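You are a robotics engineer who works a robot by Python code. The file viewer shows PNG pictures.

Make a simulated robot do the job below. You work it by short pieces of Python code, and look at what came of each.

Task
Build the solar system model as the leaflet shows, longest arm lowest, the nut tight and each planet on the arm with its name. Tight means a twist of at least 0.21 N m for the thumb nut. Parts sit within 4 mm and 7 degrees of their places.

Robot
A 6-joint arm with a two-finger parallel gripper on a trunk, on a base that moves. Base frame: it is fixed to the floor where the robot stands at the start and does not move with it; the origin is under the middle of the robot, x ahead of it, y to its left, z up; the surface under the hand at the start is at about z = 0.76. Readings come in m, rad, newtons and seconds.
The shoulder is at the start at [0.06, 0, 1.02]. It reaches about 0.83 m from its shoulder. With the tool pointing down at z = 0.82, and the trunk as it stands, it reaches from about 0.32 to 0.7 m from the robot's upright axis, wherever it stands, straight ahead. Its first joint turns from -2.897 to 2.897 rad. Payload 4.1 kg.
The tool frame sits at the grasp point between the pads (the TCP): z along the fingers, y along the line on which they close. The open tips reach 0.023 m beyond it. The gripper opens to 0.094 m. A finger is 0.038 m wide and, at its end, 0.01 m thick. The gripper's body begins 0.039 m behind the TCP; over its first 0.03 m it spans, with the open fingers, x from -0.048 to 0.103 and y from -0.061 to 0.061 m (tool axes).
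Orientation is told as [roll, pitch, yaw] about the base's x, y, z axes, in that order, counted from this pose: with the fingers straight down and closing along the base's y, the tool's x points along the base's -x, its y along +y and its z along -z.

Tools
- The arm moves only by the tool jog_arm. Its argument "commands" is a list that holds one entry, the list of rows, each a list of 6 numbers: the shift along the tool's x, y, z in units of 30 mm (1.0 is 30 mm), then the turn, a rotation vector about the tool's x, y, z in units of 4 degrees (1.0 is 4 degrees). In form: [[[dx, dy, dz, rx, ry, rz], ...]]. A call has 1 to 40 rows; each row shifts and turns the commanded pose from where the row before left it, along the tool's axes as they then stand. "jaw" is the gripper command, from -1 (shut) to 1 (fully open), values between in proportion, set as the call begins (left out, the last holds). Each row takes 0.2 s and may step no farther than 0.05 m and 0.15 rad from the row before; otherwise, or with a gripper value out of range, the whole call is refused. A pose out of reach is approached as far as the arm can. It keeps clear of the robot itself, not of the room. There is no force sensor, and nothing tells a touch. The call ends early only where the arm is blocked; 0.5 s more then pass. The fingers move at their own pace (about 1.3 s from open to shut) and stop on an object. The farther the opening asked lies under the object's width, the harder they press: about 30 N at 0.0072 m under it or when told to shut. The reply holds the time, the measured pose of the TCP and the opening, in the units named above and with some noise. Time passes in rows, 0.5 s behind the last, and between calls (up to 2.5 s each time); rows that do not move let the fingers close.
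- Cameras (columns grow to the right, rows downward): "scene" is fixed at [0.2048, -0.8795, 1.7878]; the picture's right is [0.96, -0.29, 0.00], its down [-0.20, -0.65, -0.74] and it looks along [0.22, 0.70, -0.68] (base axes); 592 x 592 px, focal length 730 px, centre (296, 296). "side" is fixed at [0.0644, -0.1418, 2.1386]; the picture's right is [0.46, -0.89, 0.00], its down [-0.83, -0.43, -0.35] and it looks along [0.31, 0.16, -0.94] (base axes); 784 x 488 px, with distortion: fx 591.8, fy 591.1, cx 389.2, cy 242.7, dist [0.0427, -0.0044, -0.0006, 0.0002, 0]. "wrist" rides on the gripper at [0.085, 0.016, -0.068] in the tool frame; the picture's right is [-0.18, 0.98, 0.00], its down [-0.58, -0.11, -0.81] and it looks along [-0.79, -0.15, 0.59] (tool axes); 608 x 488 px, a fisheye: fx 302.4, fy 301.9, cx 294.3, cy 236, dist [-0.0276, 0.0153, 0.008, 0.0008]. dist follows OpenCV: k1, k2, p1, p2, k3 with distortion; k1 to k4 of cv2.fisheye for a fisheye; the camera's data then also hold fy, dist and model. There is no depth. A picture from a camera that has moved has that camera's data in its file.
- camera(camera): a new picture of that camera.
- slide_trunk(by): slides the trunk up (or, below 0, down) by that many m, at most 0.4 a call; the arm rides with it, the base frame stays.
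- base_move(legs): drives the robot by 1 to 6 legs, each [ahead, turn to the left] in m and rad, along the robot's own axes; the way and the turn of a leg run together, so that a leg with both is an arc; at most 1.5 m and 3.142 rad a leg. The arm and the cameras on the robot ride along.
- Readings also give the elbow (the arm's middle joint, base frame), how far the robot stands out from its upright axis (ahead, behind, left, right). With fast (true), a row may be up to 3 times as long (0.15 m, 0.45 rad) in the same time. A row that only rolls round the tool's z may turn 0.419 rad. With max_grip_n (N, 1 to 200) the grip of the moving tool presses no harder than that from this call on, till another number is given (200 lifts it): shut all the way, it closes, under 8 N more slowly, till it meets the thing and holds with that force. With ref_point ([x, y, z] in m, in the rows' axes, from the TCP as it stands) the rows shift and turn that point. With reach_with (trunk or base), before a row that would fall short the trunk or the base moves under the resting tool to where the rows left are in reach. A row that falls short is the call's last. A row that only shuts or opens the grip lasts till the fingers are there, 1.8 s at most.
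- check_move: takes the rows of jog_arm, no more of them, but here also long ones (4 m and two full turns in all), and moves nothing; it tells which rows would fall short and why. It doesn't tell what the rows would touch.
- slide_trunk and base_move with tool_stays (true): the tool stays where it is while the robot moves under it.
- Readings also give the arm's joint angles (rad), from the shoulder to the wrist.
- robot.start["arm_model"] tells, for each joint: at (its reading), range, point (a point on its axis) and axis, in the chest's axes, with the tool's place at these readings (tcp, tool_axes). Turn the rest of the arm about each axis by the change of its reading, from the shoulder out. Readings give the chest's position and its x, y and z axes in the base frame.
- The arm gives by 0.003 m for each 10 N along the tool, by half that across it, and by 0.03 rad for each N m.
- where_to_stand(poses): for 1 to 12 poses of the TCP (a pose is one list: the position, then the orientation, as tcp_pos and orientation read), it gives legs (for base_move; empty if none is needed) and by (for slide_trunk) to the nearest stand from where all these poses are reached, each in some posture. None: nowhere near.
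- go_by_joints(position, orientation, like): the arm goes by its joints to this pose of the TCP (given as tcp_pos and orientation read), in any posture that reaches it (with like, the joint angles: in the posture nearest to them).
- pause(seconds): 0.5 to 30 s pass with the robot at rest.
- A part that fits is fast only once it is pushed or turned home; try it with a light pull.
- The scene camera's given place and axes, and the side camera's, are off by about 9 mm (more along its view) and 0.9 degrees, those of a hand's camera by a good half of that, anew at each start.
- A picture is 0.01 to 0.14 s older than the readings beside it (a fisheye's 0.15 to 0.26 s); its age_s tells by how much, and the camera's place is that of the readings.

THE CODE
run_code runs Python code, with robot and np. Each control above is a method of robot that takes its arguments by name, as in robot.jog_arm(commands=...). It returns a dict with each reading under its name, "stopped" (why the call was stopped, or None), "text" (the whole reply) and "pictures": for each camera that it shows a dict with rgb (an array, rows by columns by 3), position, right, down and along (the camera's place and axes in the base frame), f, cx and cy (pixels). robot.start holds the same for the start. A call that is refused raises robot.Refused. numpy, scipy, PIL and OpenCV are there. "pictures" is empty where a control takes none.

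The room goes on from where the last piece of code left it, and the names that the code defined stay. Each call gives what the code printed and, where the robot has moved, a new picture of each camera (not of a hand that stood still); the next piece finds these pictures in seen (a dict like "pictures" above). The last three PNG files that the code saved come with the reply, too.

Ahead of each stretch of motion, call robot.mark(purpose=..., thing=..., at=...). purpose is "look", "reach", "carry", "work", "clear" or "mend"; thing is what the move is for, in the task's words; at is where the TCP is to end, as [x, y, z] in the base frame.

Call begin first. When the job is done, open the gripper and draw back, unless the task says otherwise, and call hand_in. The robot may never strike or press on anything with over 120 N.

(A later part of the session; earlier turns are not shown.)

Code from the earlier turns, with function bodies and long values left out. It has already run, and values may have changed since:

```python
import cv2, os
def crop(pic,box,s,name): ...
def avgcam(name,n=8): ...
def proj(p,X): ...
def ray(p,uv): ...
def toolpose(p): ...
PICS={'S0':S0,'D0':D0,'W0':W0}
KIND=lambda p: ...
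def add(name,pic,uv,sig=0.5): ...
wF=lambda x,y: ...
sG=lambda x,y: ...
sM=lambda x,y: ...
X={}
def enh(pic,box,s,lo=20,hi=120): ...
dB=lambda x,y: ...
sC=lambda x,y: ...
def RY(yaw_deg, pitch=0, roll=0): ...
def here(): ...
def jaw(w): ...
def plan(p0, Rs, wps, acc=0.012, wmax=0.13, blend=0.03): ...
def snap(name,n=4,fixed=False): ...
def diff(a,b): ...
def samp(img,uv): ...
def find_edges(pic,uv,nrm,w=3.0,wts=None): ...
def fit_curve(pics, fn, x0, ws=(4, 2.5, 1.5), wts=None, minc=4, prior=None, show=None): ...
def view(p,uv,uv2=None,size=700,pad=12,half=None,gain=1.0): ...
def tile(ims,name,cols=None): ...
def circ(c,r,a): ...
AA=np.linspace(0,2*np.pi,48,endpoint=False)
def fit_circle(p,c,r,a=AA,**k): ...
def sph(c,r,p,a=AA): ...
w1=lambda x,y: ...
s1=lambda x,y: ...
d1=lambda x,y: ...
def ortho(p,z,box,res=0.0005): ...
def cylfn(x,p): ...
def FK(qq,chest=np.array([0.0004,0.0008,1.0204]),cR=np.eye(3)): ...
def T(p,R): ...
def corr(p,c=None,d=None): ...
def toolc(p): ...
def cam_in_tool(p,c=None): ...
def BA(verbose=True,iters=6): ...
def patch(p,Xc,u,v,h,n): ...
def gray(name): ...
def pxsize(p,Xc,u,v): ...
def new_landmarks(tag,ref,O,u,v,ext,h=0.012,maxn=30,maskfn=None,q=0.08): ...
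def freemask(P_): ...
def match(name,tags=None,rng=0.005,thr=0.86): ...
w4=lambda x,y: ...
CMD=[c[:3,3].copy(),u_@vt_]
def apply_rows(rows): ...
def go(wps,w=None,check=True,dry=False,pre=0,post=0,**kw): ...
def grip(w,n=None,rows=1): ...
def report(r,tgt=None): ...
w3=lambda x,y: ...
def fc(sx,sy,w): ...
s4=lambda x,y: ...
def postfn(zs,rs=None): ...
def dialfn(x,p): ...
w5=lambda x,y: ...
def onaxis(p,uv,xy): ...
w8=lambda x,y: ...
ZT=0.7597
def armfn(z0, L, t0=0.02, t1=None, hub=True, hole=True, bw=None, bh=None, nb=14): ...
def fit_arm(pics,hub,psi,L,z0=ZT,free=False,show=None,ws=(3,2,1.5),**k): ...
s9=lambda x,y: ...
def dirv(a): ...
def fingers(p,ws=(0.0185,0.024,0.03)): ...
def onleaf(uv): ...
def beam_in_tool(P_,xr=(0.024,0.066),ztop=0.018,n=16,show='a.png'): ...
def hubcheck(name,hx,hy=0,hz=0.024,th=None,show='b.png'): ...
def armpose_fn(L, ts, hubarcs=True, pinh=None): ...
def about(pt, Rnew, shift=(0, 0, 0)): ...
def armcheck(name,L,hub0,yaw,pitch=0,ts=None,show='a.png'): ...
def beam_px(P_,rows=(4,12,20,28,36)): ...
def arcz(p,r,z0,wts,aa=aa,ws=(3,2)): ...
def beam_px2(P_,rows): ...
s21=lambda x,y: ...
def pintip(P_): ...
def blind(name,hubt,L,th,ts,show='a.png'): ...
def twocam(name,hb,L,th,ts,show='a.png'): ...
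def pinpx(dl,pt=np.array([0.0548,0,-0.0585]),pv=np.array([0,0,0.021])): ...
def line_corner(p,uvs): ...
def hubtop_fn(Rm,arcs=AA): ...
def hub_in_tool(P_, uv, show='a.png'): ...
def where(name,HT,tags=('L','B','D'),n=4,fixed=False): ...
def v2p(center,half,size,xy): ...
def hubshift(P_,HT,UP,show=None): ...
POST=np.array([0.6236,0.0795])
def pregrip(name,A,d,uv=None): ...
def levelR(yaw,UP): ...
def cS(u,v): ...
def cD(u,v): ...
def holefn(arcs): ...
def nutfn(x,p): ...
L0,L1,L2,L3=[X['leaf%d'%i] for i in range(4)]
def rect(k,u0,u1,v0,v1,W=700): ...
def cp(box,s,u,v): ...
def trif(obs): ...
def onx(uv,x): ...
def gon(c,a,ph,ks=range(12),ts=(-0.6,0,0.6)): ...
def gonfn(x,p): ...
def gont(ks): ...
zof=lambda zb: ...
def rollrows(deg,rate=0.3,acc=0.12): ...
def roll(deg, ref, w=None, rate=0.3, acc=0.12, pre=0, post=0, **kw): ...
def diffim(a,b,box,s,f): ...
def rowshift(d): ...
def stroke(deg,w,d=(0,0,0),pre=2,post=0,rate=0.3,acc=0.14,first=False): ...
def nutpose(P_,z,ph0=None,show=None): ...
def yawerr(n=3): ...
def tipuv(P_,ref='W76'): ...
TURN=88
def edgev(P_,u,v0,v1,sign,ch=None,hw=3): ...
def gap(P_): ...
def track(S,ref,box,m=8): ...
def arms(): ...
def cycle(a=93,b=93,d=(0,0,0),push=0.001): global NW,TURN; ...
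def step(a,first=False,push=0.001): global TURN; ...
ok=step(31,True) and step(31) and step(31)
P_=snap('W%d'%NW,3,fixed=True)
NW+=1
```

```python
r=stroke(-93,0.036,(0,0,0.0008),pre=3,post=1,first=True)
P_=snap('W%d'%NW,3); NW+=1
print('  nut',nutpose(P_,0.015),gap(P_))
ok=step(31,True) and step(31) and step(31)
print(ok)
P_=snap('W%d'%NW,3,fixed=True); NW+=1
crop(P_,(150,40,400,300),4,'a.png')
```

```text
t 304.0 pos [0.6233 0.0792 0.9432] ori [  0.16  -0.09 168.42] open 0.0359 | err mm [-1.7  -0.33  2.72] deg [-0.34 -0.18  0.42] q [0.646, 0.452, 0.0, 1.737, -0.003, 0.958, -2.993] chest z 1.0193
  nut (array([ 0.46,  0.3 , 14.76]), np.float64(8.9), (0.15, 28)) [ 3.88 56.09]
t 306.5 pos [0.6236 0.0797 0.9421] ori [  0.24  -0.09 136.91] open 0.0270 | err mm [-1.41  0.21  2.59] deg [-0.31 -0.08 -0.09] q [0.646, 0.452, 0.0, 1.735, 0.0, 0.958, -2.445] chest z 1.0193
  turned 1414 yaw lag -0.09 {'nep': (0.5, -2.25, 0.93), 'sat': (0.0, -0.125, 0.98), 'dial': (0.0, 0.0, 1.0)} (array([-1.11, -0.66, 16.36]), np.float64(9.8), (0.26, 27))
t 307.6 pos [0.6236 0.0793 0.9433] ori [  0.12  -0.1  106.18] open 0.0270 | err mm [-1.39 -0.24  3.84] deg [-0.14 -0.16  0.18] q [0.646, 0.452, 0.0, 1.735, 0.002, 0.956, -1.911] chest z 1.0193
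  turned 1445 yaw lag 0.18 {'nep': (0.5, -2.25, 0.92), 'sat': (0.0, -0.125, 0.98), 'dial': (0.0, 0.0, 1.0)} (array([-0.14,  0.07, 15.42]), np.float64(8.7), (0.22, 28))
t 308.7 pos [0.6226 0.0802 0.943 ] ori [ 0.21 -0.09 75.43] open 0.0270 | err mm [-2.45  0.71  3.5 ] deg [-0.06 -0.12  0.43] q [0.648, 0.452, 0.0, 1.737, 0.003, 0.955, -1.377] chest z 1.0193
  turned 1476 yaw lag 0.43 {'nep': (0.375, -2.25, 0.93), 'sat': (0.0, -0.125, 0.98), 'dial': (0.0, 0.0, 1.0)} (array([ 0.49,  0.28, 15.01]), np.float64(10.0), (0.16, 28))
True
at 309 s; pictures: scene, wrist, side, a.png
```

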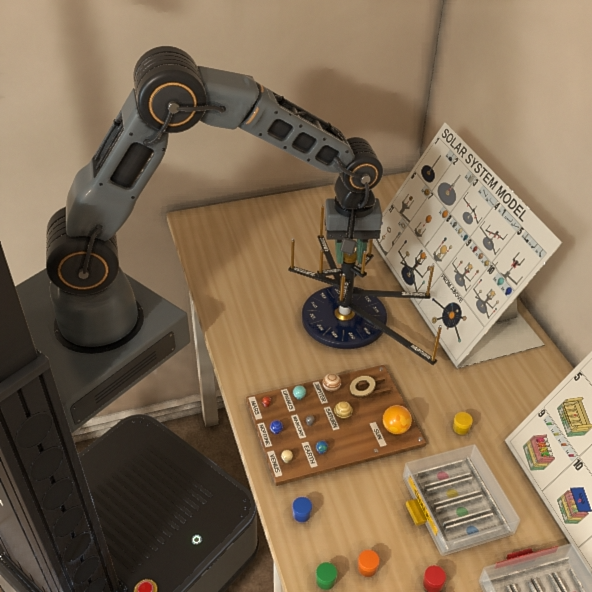

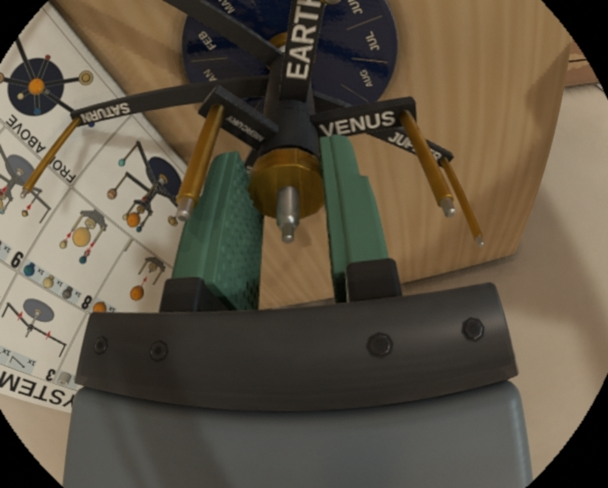

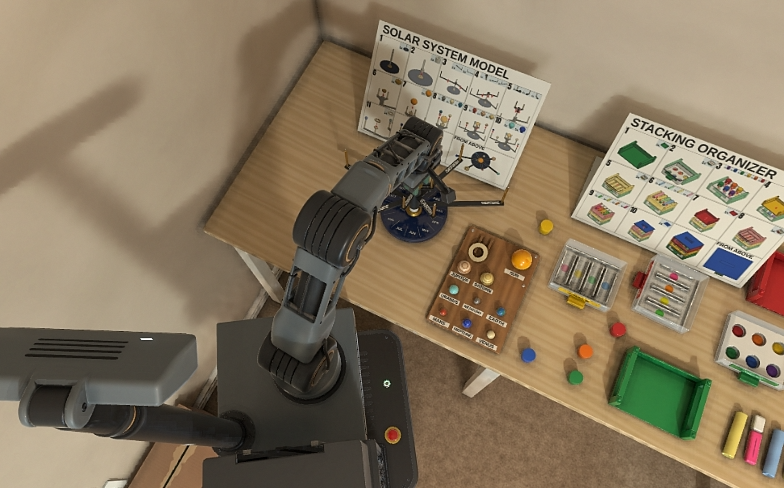

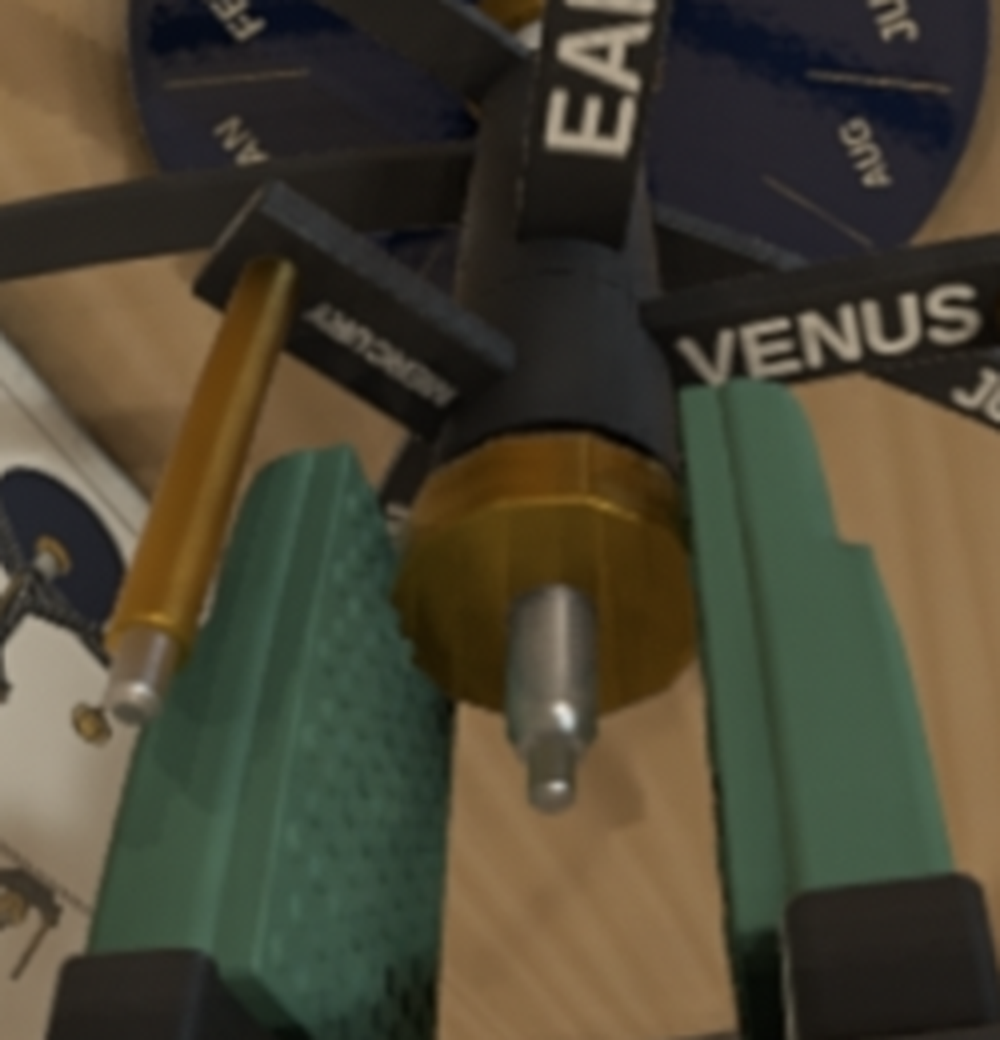

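```python
from scipy.optimize import least_squares
LN=np.cross(L1-L0,L3-L0); LN/=np.linalg.norm(LN)
def world_pts(pc,uv):
    d=ray(pc,uv); c=pc['position']
    tl=((L3-c)@LN)/(d@LN); Pl=c+d*tl[:,None]
    u=((Pl-L3)@(L2-L3))/np.sum((L2-L3)**2); v=((Pl-L3)@(L0-L3))/np.sum((L0-L3)**2)
    onl=(tl>0)&(u>0.01)&(u<0.99)&(v>0.01)&(v<0.99)
    Pd=c+d*((0.776-c[2])/d[:,2])[:,None]; rr=np.linalg.norm(Pd[:,:2]-POST,axis=1); ond=(d[:,2]<0)&(rr<0.074)&(rr>0.03)
    Pt=c+d*((ZT-c[2])/d[:,2])[:,None]; ont=(d[:,2]<-0.2)&(Pt[:,0]>0.37)&(Pt[:,1]<0.53)&(Pt[:,0]<0.76)&(rr>0.09)
    return np.where(onl[:,None],Pl,np.where(ond[:,None],Pd,Pt)),onl,ond,ont
def relpose(A,B,show=None):
    pc=corr(A); ga,gb=[cv2.cvtColor(np.clip(p['rgb'],0,255).astype(np.float32),cv2.COLOR_RGB2GRAY) for p in (A,B)]
    def hp(g): 
        l=np.log(g+8); return np.clip(128+260*(cv2.GaussianBlur(l,(0,0),0.7)-cv2.GaussianBlur(l,(0,0),5)),0,255).astype(np.uint8)
    ga,gb=hp(ga),hp(gb); m=cv2.erode(freemask(A).astype(np.uint8),np.ones((17,17),np.uint8))
    m[130:,150:410]=0
    p0=cv2.goodFeaturesToTrack(ga,400,0.01,6,mask=m); p1,st,er=cv2.calcOpticalFlowPyrLK(ga,gb,p0,None,winSize=(13,13),maxLevel=2,criteria=(3,50,0.002))
    p0=p0[st[:,0]>0,0].astype(float); p1=p1[st[:,0]>0,0].astype(float); W,a,b,c=world_pts(pc,p0); ok=a|b|c; W,p0,p1=W[ok],p0[ok],p1[ok]
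    d0=A.get('dpose',np.zeros(6)); f=lambda y:(proj(corr(A,d=d0+y),W)-p1).ravel()
    s=least_squares(f,np.zeros(6),x_scale=0.001,loss='cauchy',f_scale=0.12); J=s.jac; sd=np.sqrt(np.diag(np.linalg.inv(J.T@J)))*1.5*np.median(np.abs(s.fun))
    print('  rel mm',np.round(s.x[:3]*1000,2),'deg',np.round(np.degrees(s.x[3:]),3),'sd',np.round(np.degrees(sd[3:]),3),'n',len(W),int(a.sum()),int(b.sum()),'med',round(float(np.median(np.abs(s.fun))),3))
    return s.x
def twist(tag,up=0.0008):
    r=robot.pause(seconds=0.5); report(r,CMD); A=snap('Wa'+tag,6)
    rows=[[0.]*6]*4; r=robot.jog_arm(commands=[rows],jaw=jaw(0.036)); report(r,CMD); B=snap('Wb'+tag,6)
    x=relpose(A,B); print('  twist about %.3f N m'%(-x[5]/0.03)); return -x[5]/0.03
T=twist('1476')
crop(PICS['Wa1476'],(0,0,608,488),2,'a.png');crop(PICS['Wb1476'],(0,0,608,488),2,'b.png')
```

```text
t 309.2 pos [0.6225 0.0802 0.9429] ori [ 0.2  -0.09 75.37] open 0.0270 | err mm [-2.45  0.67  3.41] deg [-0.06 -0.13  0.37] q [0.648, 0.452, 0.0, 1.737, 0.003, 0.955, -1.375] chest z 1.0193
t 310.6 pos [0.6225 0.0802 0.9429] ori [ 0.2  -0.09 75.37] open 0.0361 | err mm [-2.45  0.67  3.41] deg [-0.06 -0.13  0.37] q [0.648, 0.452, 0.0, 1.737, 0.003, 0.955, -1.375] chest z 1.0193
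  rel mm [-0.01  0.   -0.07] deg [-0.    -0.008 -0.002] sd [0.001 0.001 0.001] n 305 170 100 med 0.01
  twist about 0.001 N m
at 311 s; pictures: scene, wrist, side, a.png, b.png
```

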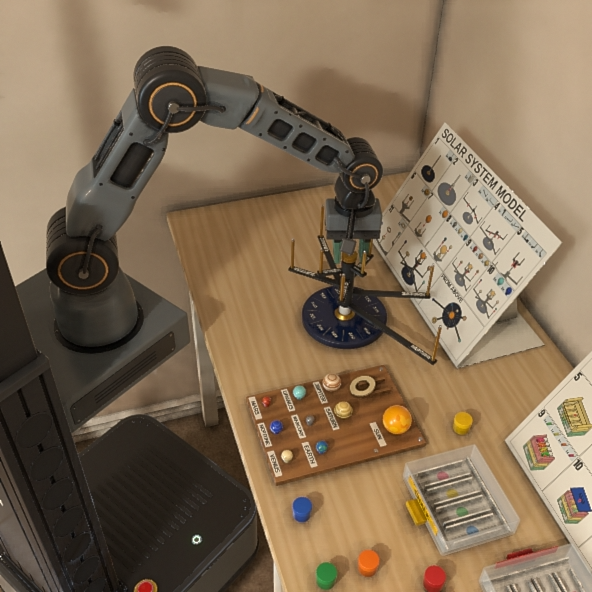

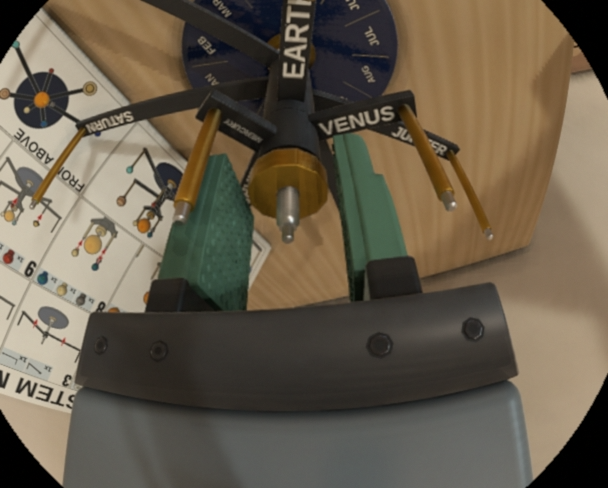

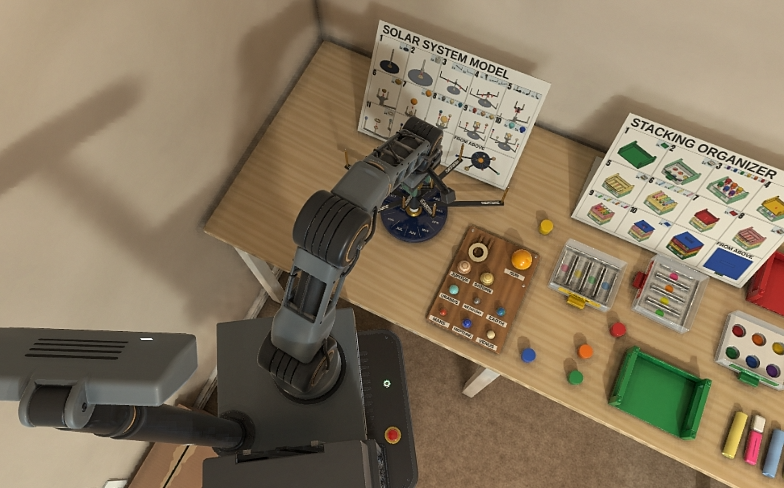

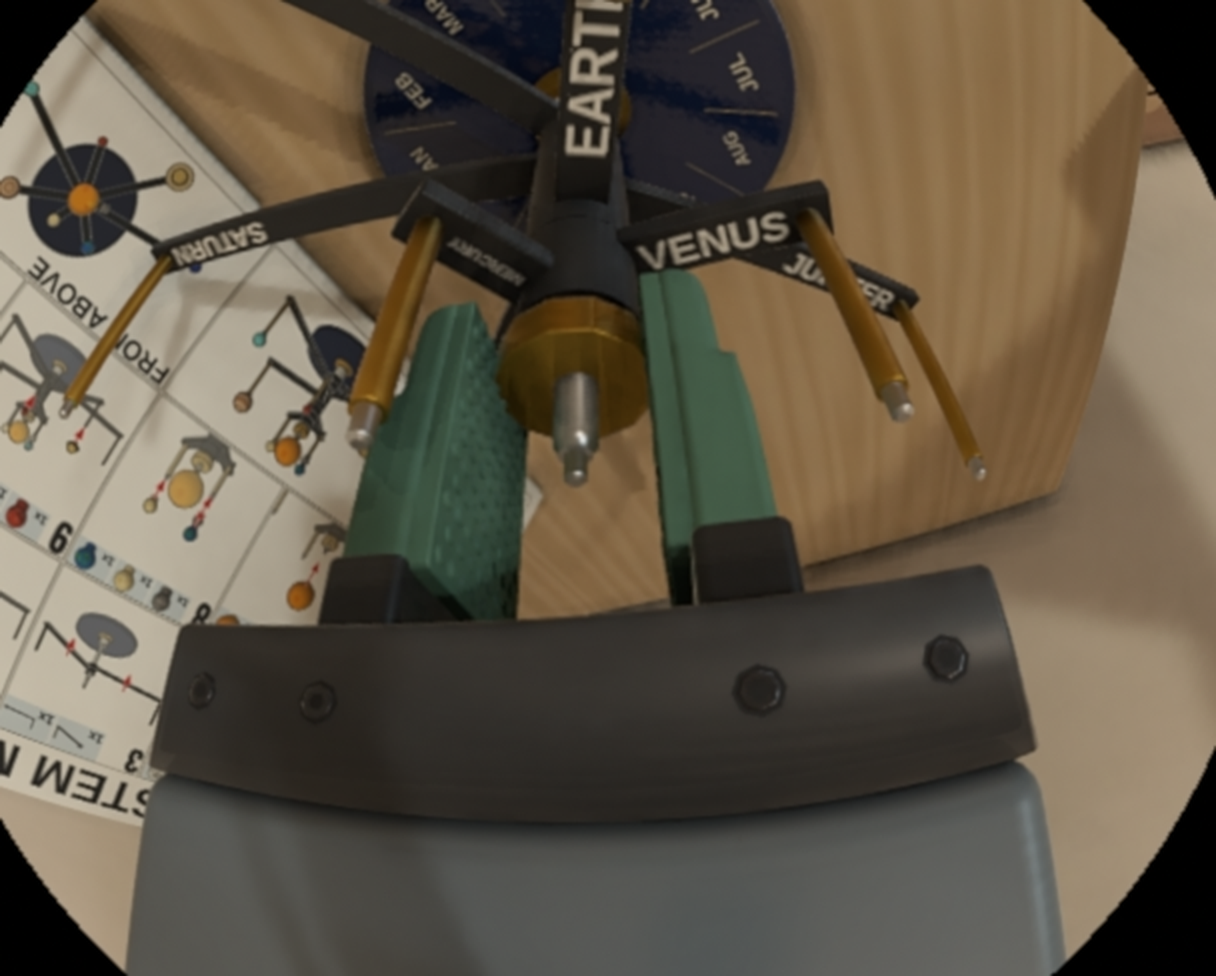

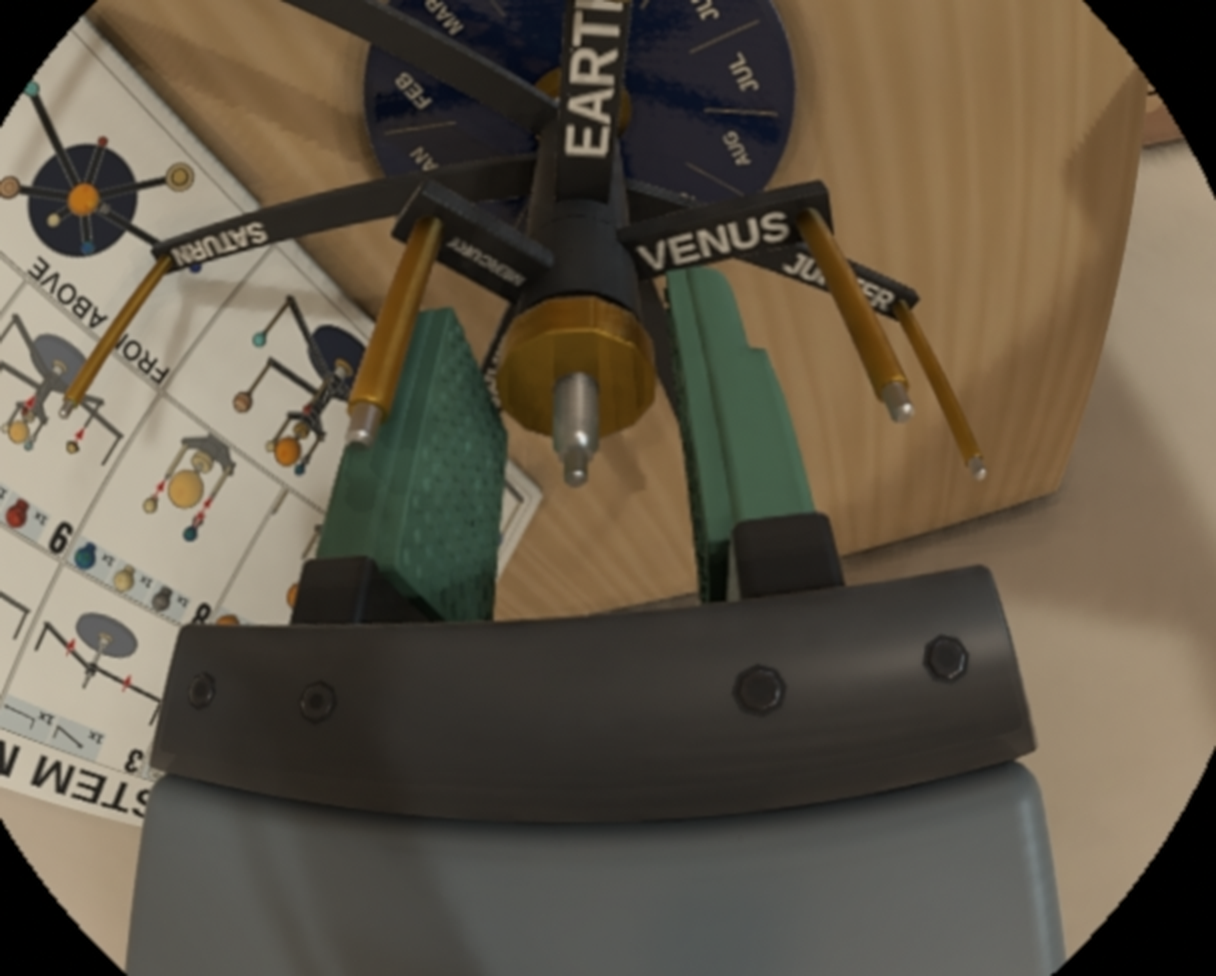

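```python
r=stroke(-93,0.036,(0,0,0.0005),pre=0,post=1,first=True)
P_=snap('W%d'%NW,4,fixed=True); NW+=1
print('  nut',nutpose(P_,0.015),gap(P_),NW)
ims=[view(PICS[k],np.array([[288,150.]]),size=600,half=105,gain=1.8) for k in ['W76','W84','W%d'%(NW-1)]]
tile(ims,'a.png',cols=3)
S=avgcam('scene',12)[0]; PICS['Snow']=S
ims=[view(PICS[k],np.array([[348,290.]]),size=800,half=40,gain=1.8) for k in ['S76','Snow']]
tile(ims,'b.png',cols=2)
```

```text
t 312.8 pos [0.6244 0.0786 0.9409] ori [ -0.07  -0.25 168.17] open 0.0361 | err mm [-0.58 -0.87  0.92] deg [-0.08 -0.08  0.17] q [0.648, 0.454, 0.0, 1.738, 0.002, 0.955, -2.995] chest z 1.0193
  nut (array([ 0.56,  0.19, 13.9 ]), np.float64(9.6), (0.19, 31)) [ 4.07 57.55] 99
at 313 s; pictures: scene, wrist, side, a.png, b.png
```

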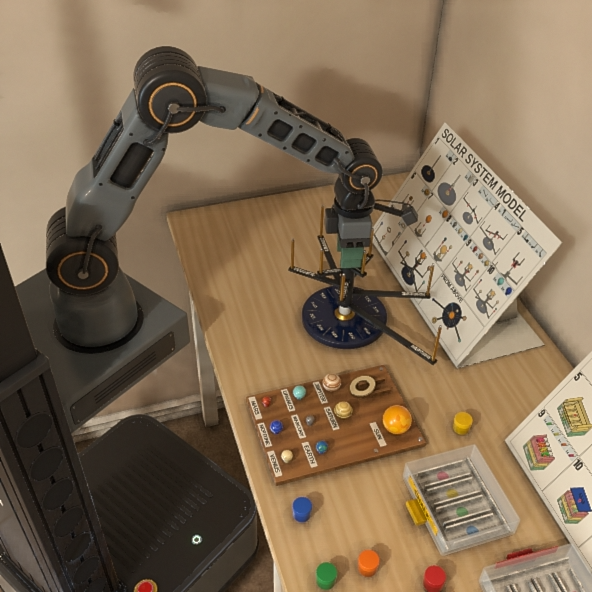

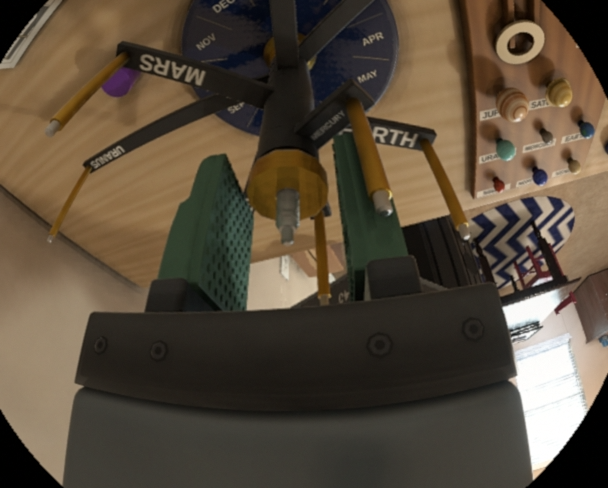

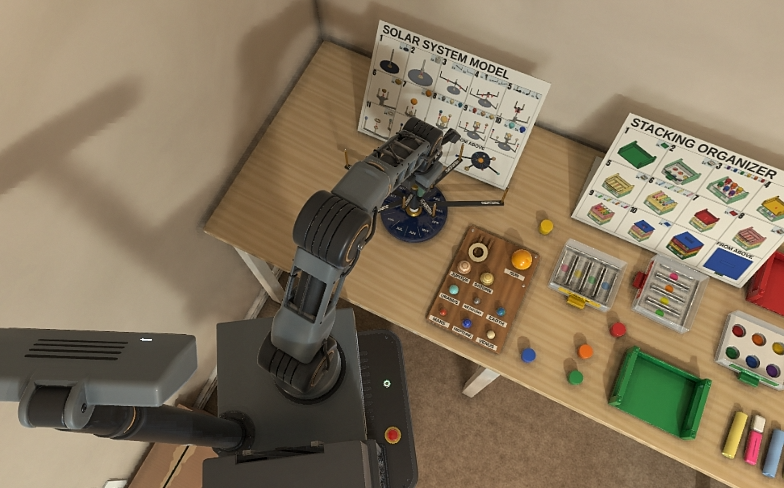

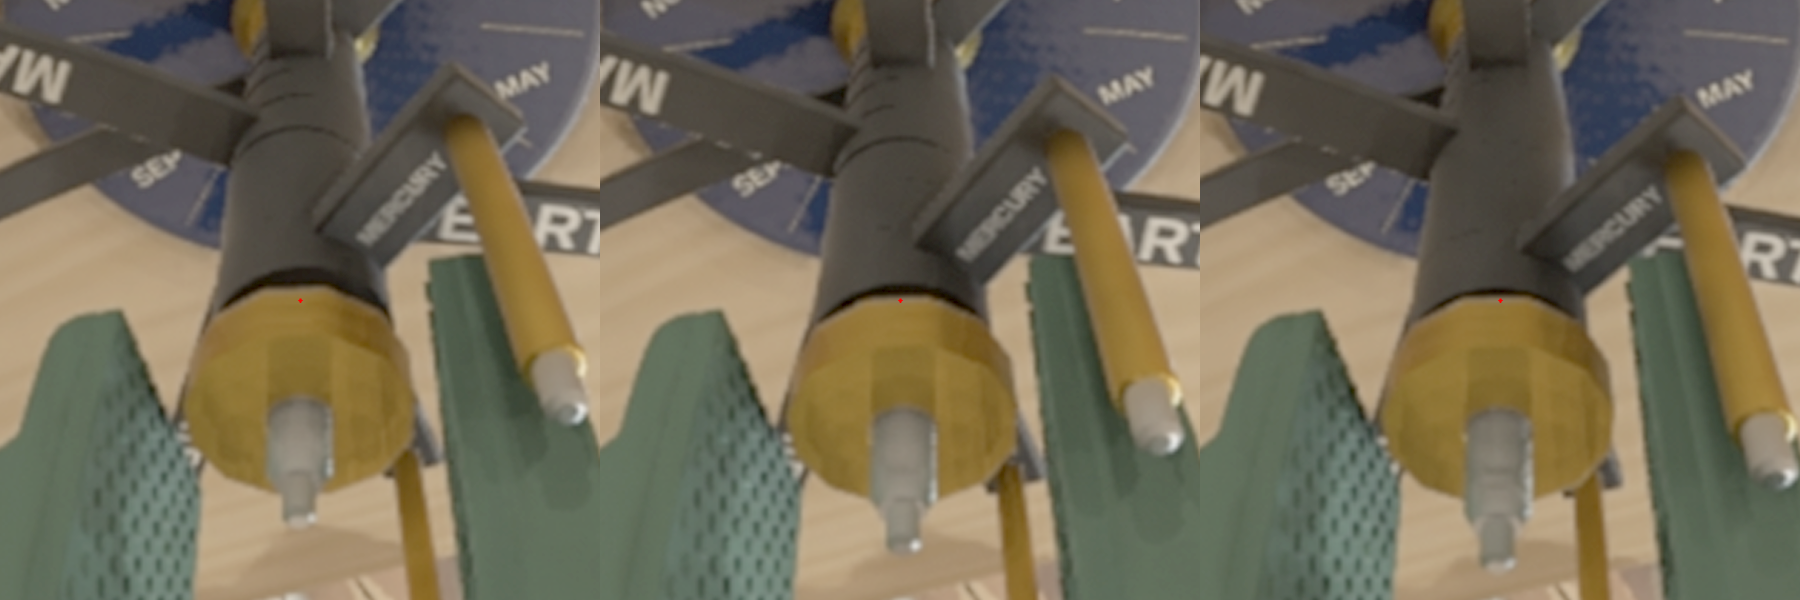

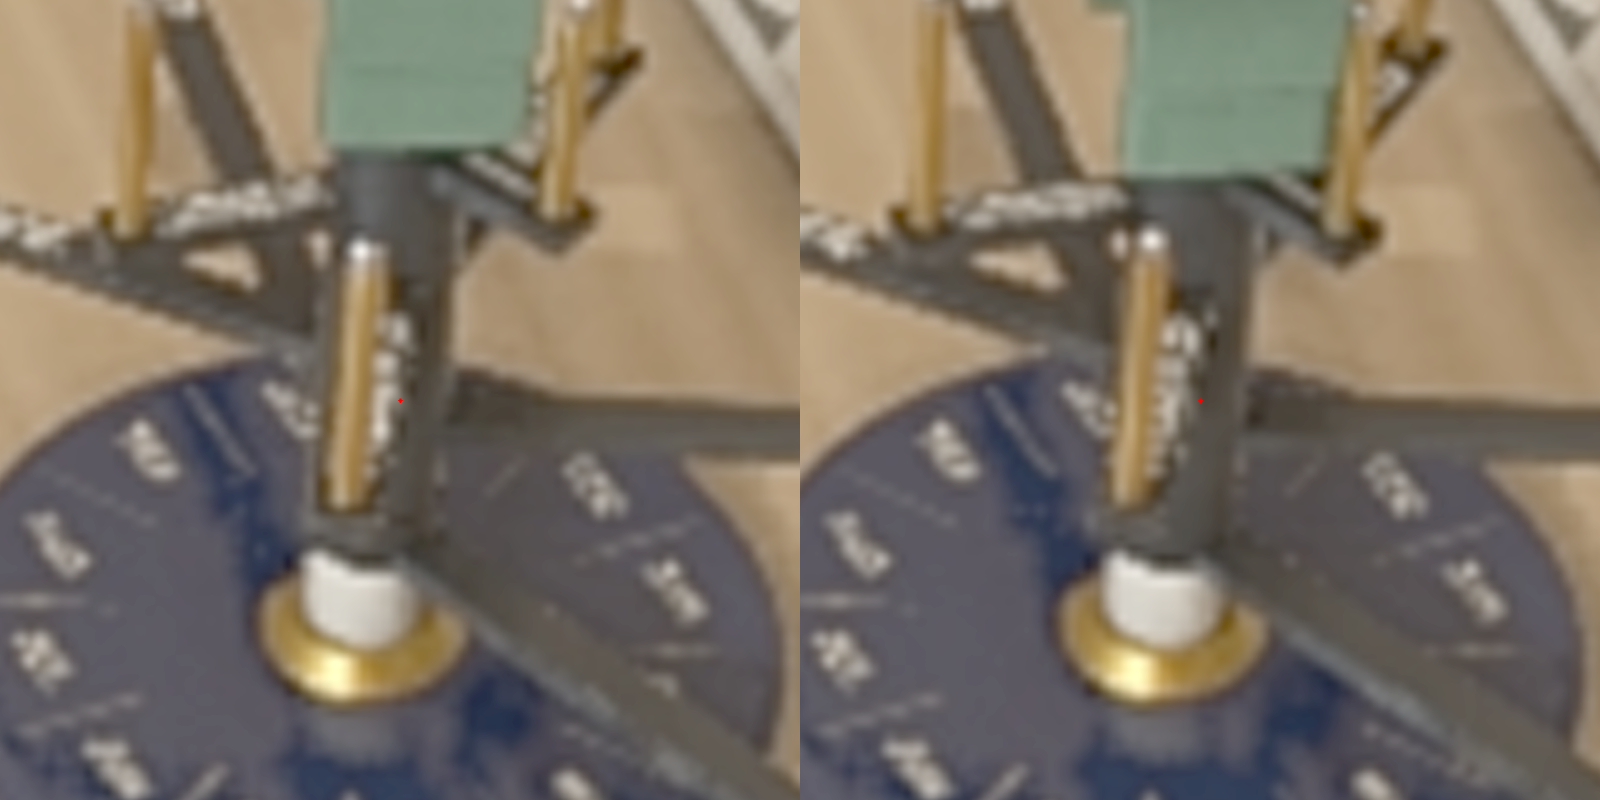

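```python
def mercdir():
    S=avgcam('side',4)[0]; return S
ok=step(31,True,push=0.0015) and step(31) and step(31)
print(ok)
T=twist(str(TURN))
relpose(PICS['Wb1476'],PICS['Wa%d'%TURN])
crop(PICS['Wb%d'%TURN],(150,40,400,300),4,'a.png')
```

```text
t 315.2 pos [0.6245 0.0788 0.9406] ori [  0.03   0.32 137.93] open 0.0290 | err mm [-0.52 -0.65  2.15] deg [-0.44 -0.51  0.93] q [0.644, 0.452, 0.0, 1.744, -0.005, 0.944, -2.459] chest z 1.0193
  turned 1507 yaw lag 0.93 {'nep': (0.625, -2.375, 0.93), 'sat': (-0.125, -0.625, 0.94), 'dial': (0.0, 0.0, 1.0)} (array([-0.46,  0.23, 13.26]), np.float64(15.9), (0.22, 29))
False
t 315.7 pos [0.6245 0.0789 0.9406] ori [  0.02   0.33 137.87] open 0.0288 | err mm [-0.53 -0.59  2.14] deg [-0.44 -0.53  0.87] q [0.644, 0.452, 0.0, 1.744, -0.005, 0.944, -2.457] chest z 1.0193
t 317.0 pos [0.6247 0.0809 0.9402] ori [  0.13   0.04 137.22] open 0.0358 | err mm [-0.29  1.42  1.73] deg [-0.33 -0.24  0.22] q [0.642, 0.456, 0.0, 1.738, -0.003, 0.951, -2.449] chest z 1.0193
  rel mm [ 0.53  1.02 -0.02] deg [ 0.127  0.307 -0.56 ] sd [0.031 0.03  0.01 ] n 224 47 114 med 0.127
  twist about 0.326 N m
  rel mm [-1.98 -0.23  1.75] deg [ 0.299 -0.344  0.068] sd [8.069 9.171 5.228] n 270 150 86 med 10.422
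at 317 s; pictures: scene, wrist, side, a.png
```

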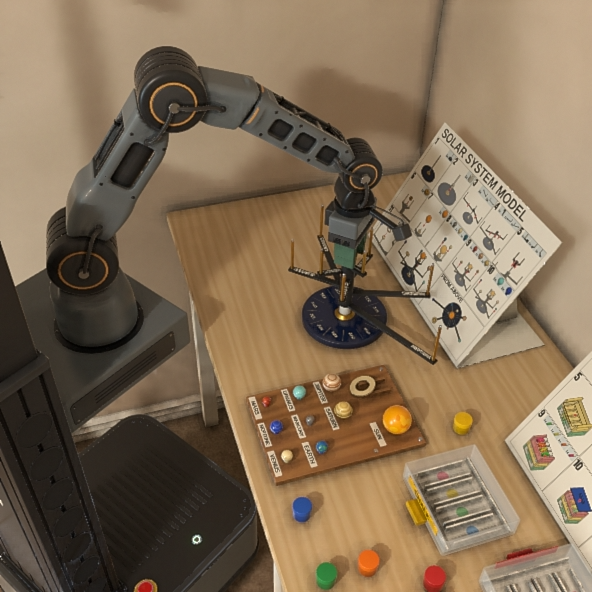

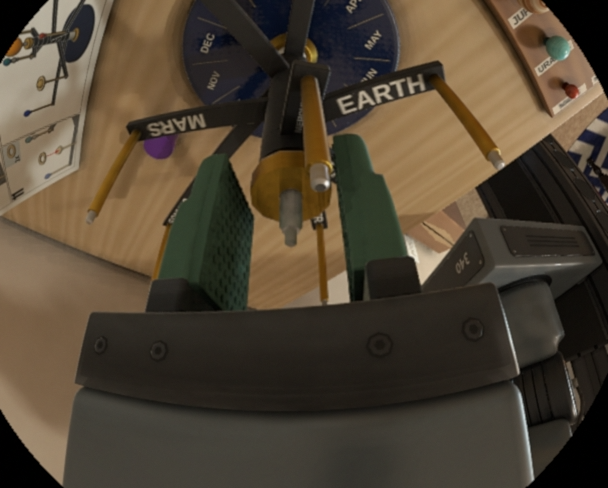

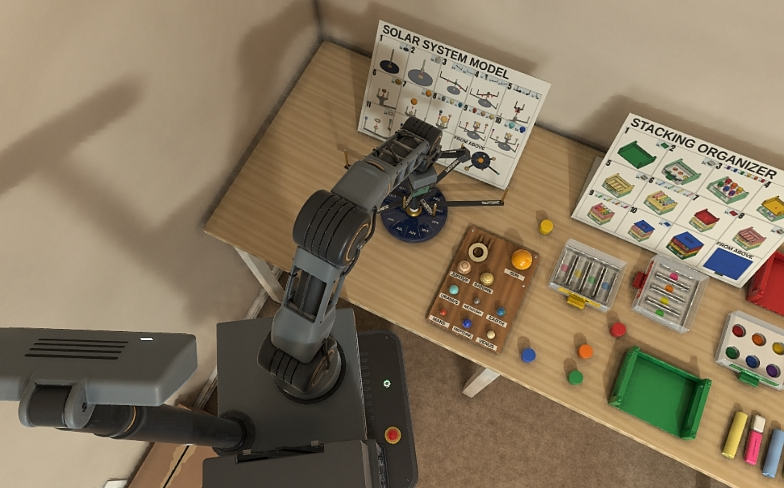

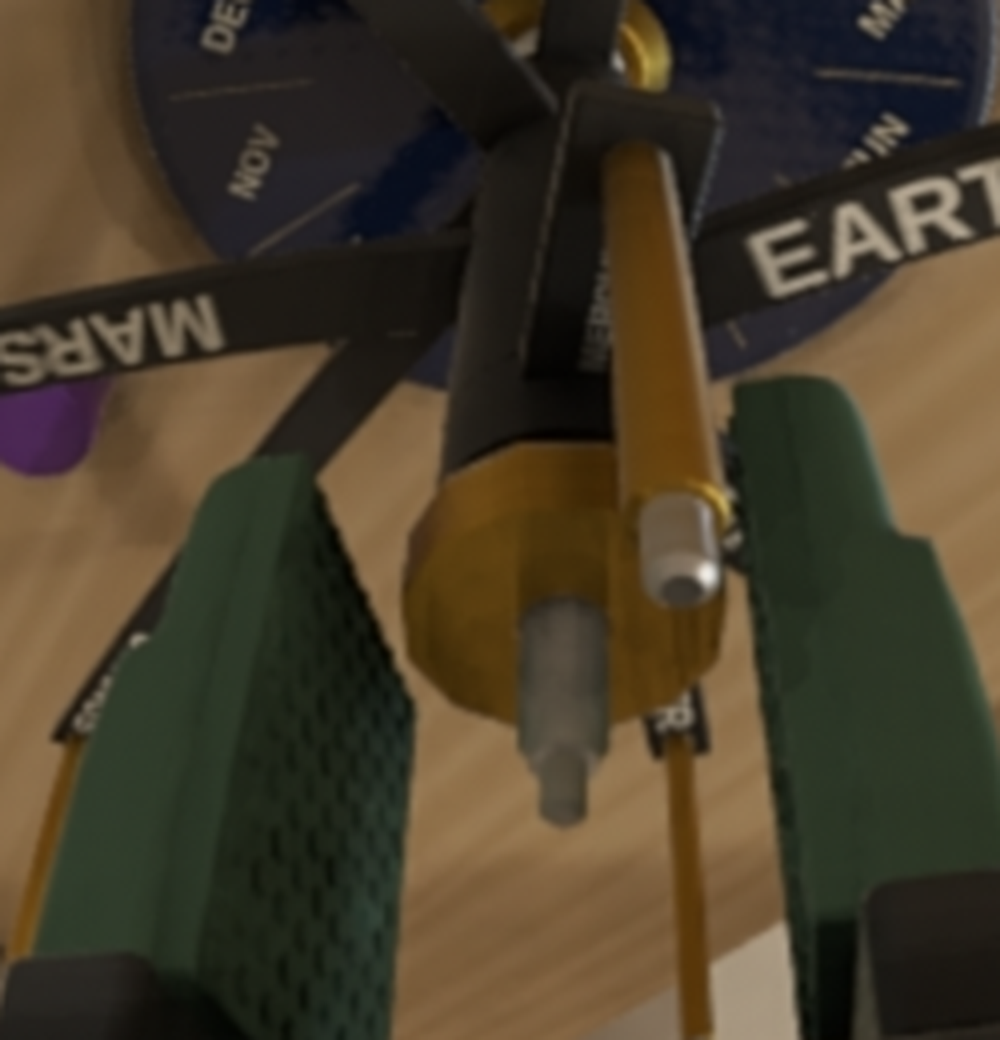

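```python
PL=['sun','mercury','venus','earth','mars','jupiter','saturn','uranus','neptune','ring']
for n in PL:
    c=[]
    for k in PICS:
        if k[0]=='W' and k[1].isdigit():
            pc=corr(PICS[k]); d=X[n]-pc['position']; L=np.linalg.norm(d)
            if d@pc['along']>0.35*L:
                uv=proj(pc,X[n][None])[0]
                if 12<uv[0]<596 and 12<uv[1]<476 and np.hypot(uv[0]-294,uv[1]-236)<315 and freemask(PICS[k])[int(uv[1]),int(uv[0])]: c.append((k,round(float(L),2),int(np.degrees(np.arcsin(-d[2]/L)))))
    c.sort(key=lambda t:t[2]); print(n,len(c),c[:7],'...',sorted(c,key=lambda t:t[1])[:3])
```

```text
sun 20 [('W37', 0.34, 21), ('W36', 0.34, 23), ('W7', 0.39, 26), ('W55', 0.4, 26), ('W20', 0.29, 28), ('W54', 0.4, 28), ('W53', 0.41, 30)] ... [('W20', 0.29, 28), ('W17', 0.31, 36), ('W19', 0.32, 35)]
mercury 44 [('W39', 0.48, 7), ('W38', 0.49, 11), ('W55', 0.4, 28), ('W20', 0.31, 30), ('W54', 0.41, 31), ('W7', 0.37, 32), ('W53', 0.42, 33)] ... [('W20', 0.31, 30), ('W17', 0.34, 36), ('W19', 0.34, 36)]
venus 37 [('W20', 0.39, 23), ('W53', 0.49, 27), ('W61', 0.43, 28), ('W17', 0.41, 29), ('W18', 0.41, 29), ('W19', 0.41, 29), ('W80', 0.45, 29)] ... [('W20', 0.39, 23), ('W0', 0.4, 64), ('W17', 0.41, 29)]
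earth 36 [('W39', 0.54, 6), ('W38', 0.55, 9), ('W21', 0.33, 16), ('W20', 0.35, 25), ('W7', 0.41, 27), ('W6', 0.43, 31), ('W17', 0.37, 32)] ... [('W21', 0.33, 16), ('W20', 0.35, 25), ('W17', 0.37, 32)]
mars 29 [('W62', 0.37, 31), ('W61', 0.38, 33), ('W83', 0.39, 34), ('W84', 0.39, 34), ('W86', 0.39, 34), ('W88', 0.39, 34), ('W92', 0.39, 34)] ... [('W8', 0.34, 55), ('W62', 0.37, 31), ('W61', 0.38, 33)]
jupiter 42 [('W21', 0.21, 25), ('W7', 0.3, 37), ('W20', 0.24, 37), ('W62', 0.28, 40), ('W6', 0.32, 42), ('W56', 0.37, 42), ('W35', 0.29, 43)] ... [('W21', 0.21, 25), ('W20', 0.24, 37), ('W17', 0.27, 45)]
saturn 40 [('W39', 0.5, 6), ('W21', 0.25, 21), ('W7', 0.35, 32), ('W20', 0.28, 32), ('W6', 0.37, 37), ('W35', 0.34, 37), ('W34', 0.35, 39)] ... [('W21', 0.25, 21), ('W20', 0.28, 32), ('W17', 0.3, 40)]
uranus 43 [('W39', 0.42, 7), ('W38', 0.43, 12), ('W55', 0.36, 31), ('W54', 0.37, 34), ('W53', 0.38, 36), ('W62', 0.32, 36), ('W7', 0.32, 37)] ... [('W17', 0.3, 40), ('W19', 0.3, 40), ('W18', 0.31, 40)]
neptune 39 [('W55', 0.43, 25), ('W54', 0.44, 28), ('W62', 0.39, 28), ('W53', 0.45, 29), ('W61', 0.4, 31), ('W83', 0.41, 31), ('W88', 0.41, 31)] ... [('W17', 0.37, 32), ('W19', 0.37, 32), ('W8', 0.37, 48)]
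ring 42 [('W21', 0.2, 30), ('W37', 0.26, 33), ('W36', 0.27, 35), ('W7', 0.32, 38), ('W6', 0.34, 42), ('W20', 0.23, 43), ('W35', 0.3, 44)] ... [('W21', 0.2, 30), ('W20', 0.23, 43), ('W37', 0.26, 33)]
at 317 s; pictures: none, as the robot has not moved
```

```python
ims=[]
for n,k,hf in [('sun','W37',36),('sun','W20',40),('jupiter','W21',36),('saturn','W21',36),('ring','W21',60),('ring','W20',60),('uranus','W39',36),('uranus','W38',36),('mars','W62',22),('mercury','W20',22),('earth','W21',22),('venus','W20',22)]:
    pc=corr(PICS[k]); ims.append(view(pc,proj(pc,X[n][None]),size=450,half=hf,gain=1.3))
tile(ims,'a.png',cols=4)
```

```text
at 317 s; pictures: a.png
```

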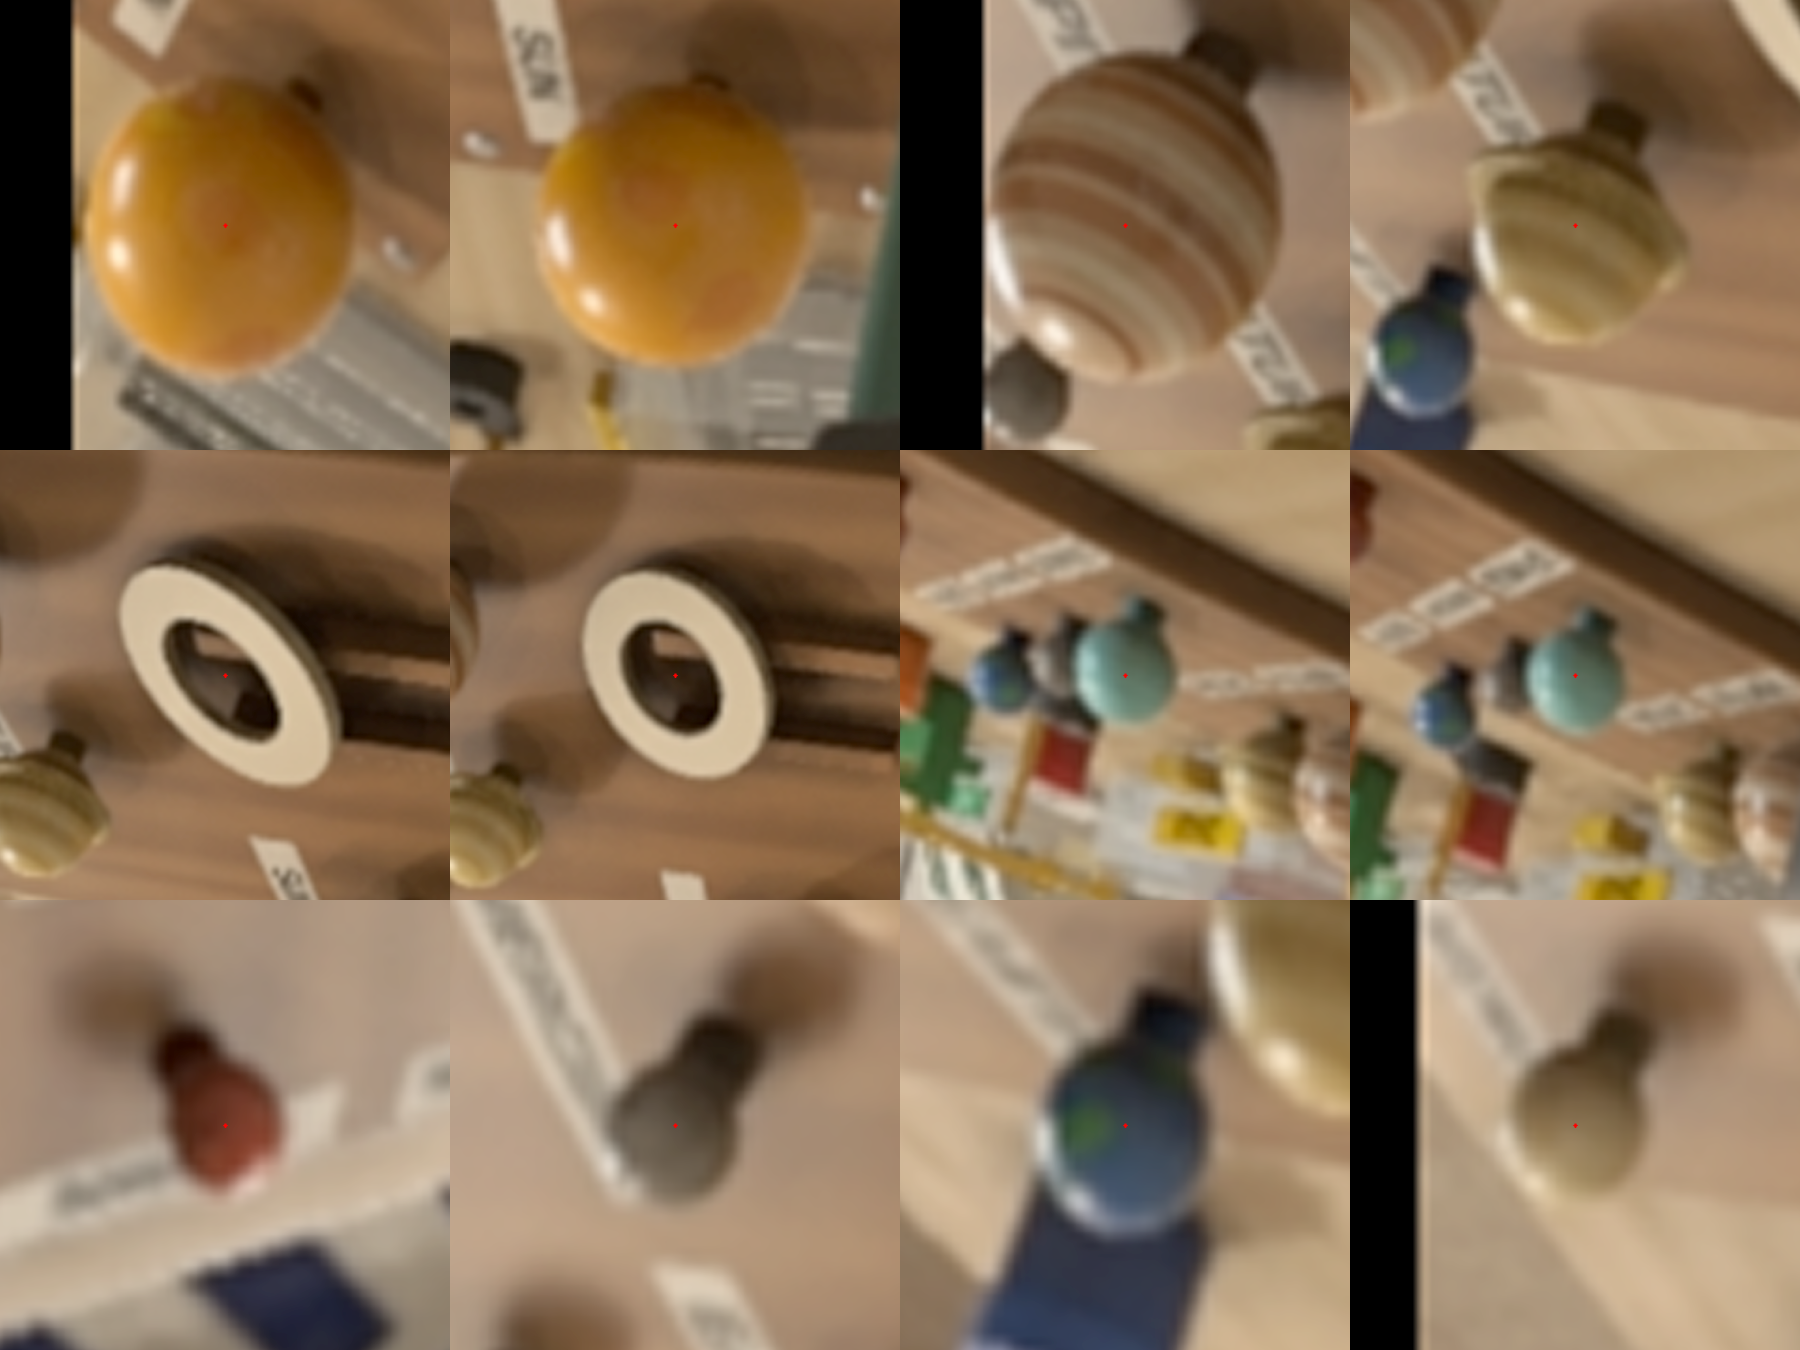

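```python
def visible(n,pt,keys):
    out=[]
    for k in keys:
        pc=corr(PICS[k]); d=pt-pc['position']; L=np.linalg.norm(d)
        if d@pc['along']>0.35*L:
            uv=proj(pc,pt[None])[0]
            if 25<uv[0]<583 and 25<uv[1]<463 and np.hypot(uv[0]-294,uv[1]-236)<300 and freemask(PICS[k])[int(uv[1])-12:int(uv[1])+12,int(uv[0])-12:int(uv[0])+12].all(): out.append(k)
    return out
keys=['W0','W17','W20','W21','W35','W36','W37','W60','W62','W70','W72','W74']
R0s=dict(sun=0.023,mercury=0.0065,venus=0.009,earth=0.0095,mars=0.007,jupiter=0.017,saturn=0.013,uranus=0.0115,neptune=0.011)
BALL={}; ims=[]
for n in R0s:
    ks=[k for k in visible(n,X[n],keys) if 'dpose' in PICS[k]]
    fn=lambda x,p: sph(x[:3],x[3],p,AA[::2])
    x,q=fit_curve([PICS[k] for k in ks]+[PICS['S57'],PICS['D57']],fn,[*X[n],R0s[n]],ws=(3,2,1.2),minc=3)
    BALL[n]=x; print(n,np.round(x,4),q,'bottom',round(x[2]-x[3],4),ks)
```

```text
sun [ 0.6119 -0.2111  0.8001  0.024 ] (0.19, 163) bottom 0.7761 ['W0', 'W17', 'W20', 'W35', 'W36']
mercury [ 0.4766 -0.1579  0.7822  0.0066] (0.17, 212) bottom 0.7756 ['W0', 'W17', 'W20', 'W60', 'W62', 'W70', 'W72', 'W74']
venus [ 0.4173 -0.219   0.7831  0.0084] (0.29, 164) bottom 0.7747 ['W0', 'W17', 'W70', 'W72', 'W74']
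earth [ 0.4771 -0.218   0.7847  0.009 ] (0.2, 129) bottom 0.7757 ['W0', 'W17', 'W20', 'W21']
mars [ 0.4157 -0.0988  0.7826  0.007 ] (0.26, 158) bottom 0.7756 ['W60', 'W62', 'W70', 'W72', 'W74']
jupiter [ 0.5355 -0.0971  0.7917  0.0159] (0.2, 224) bottom 0.7758 ['W0', 'W17', 'W20', 'W35', 'W60', 'W62', 'W70', 'W72', 'W74']
saturn [ 0.5366 -0.157   0.7891  0.0129] (0.2, 159) bottom 0.7762 ['W0', 'W17', 'W20', 'W21', 'W35', 'W70']
uranus [ 0.4755 -0.0979  0.7869  0.0109] (0.19, 211) bottom 0.7759 ['W0', 'W17', 'W60', 'W62', 'W70', 'W72', 'W74']
neptune [ 0.4163 -0.159   0.7856  0.01  ] (0.11, 152) bottom 0.7757 ['W60', 'W62', 'W70', 'W72', 'W74']
at 317 s; pictures: none, as the robot has not moved
```

```python
b=BALL['sun']; p=CMD[0].copy()
robot.mark(purpose='clear',thing="thumb nut",at=[float(p[0]),float(p[1]),0.99])
r=go([(np.array([p[0],p[1],0.988]),RY(137),0.035)],w=0.064)
robot.mark(purpose='reach',thing="Sun",at=[float(b[0]),float(b[1]),float(b[2]+0.016)])
r=go([(np.array([b[0],b[1],0.98]),RY(120),0.048,0.10),(np.array([b[0],b[1],0.852]),None,0.035)],post=2)
P_=snap('W100',4,fixed=True); NW=101
print(match('W100',tags=('L','B','D'))); BA(0,3); tp,tR=toolc(P_)
x,q=fit_curve(P_,lambda x,p: sph(x[:3],x[3],p),b,ws=(4,2.5,1.5),minc=3,prior=[1,1,0.0003,0.0002],show='b.png'); print(x,q,tp,x[:2]-tp[:2])
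crop(PICS['S100'],(270,190,450,370),5,'c.png')
```

```text
t 318.4 pos [0.6224 0.0802 0.9929] ori [ -0.08   0.58 137.26] open 0.0643 | err mm [-2.59  0.74  4.86] deg [-0.34 -0.48  0.26] q [0.644, 0.377, 0.0, 1.689, -0.005, 1.066, -2.449] chest z 1.0193
t 321.5 pos [ 0.6107 -0.2122  0.8554] ori [ -0.17   0.19 120.29] open 0.0643 | err mm [-1.19 -1.13  3.36] deg [-0.08 -0.25  0.29] q [1.203, 0.84, 0.0, 1.356, 0.002, 0.942, -2.714] chest z 1.0193
13
[ 0.6114 -0.2111  0.8001  0.0239] (0.09, 48) [ 0.6107 -0.2121  0.8558] [0.0007 0.001 ]
at 322 s; pictures: scene, wrist, side, b.png, c.png
```

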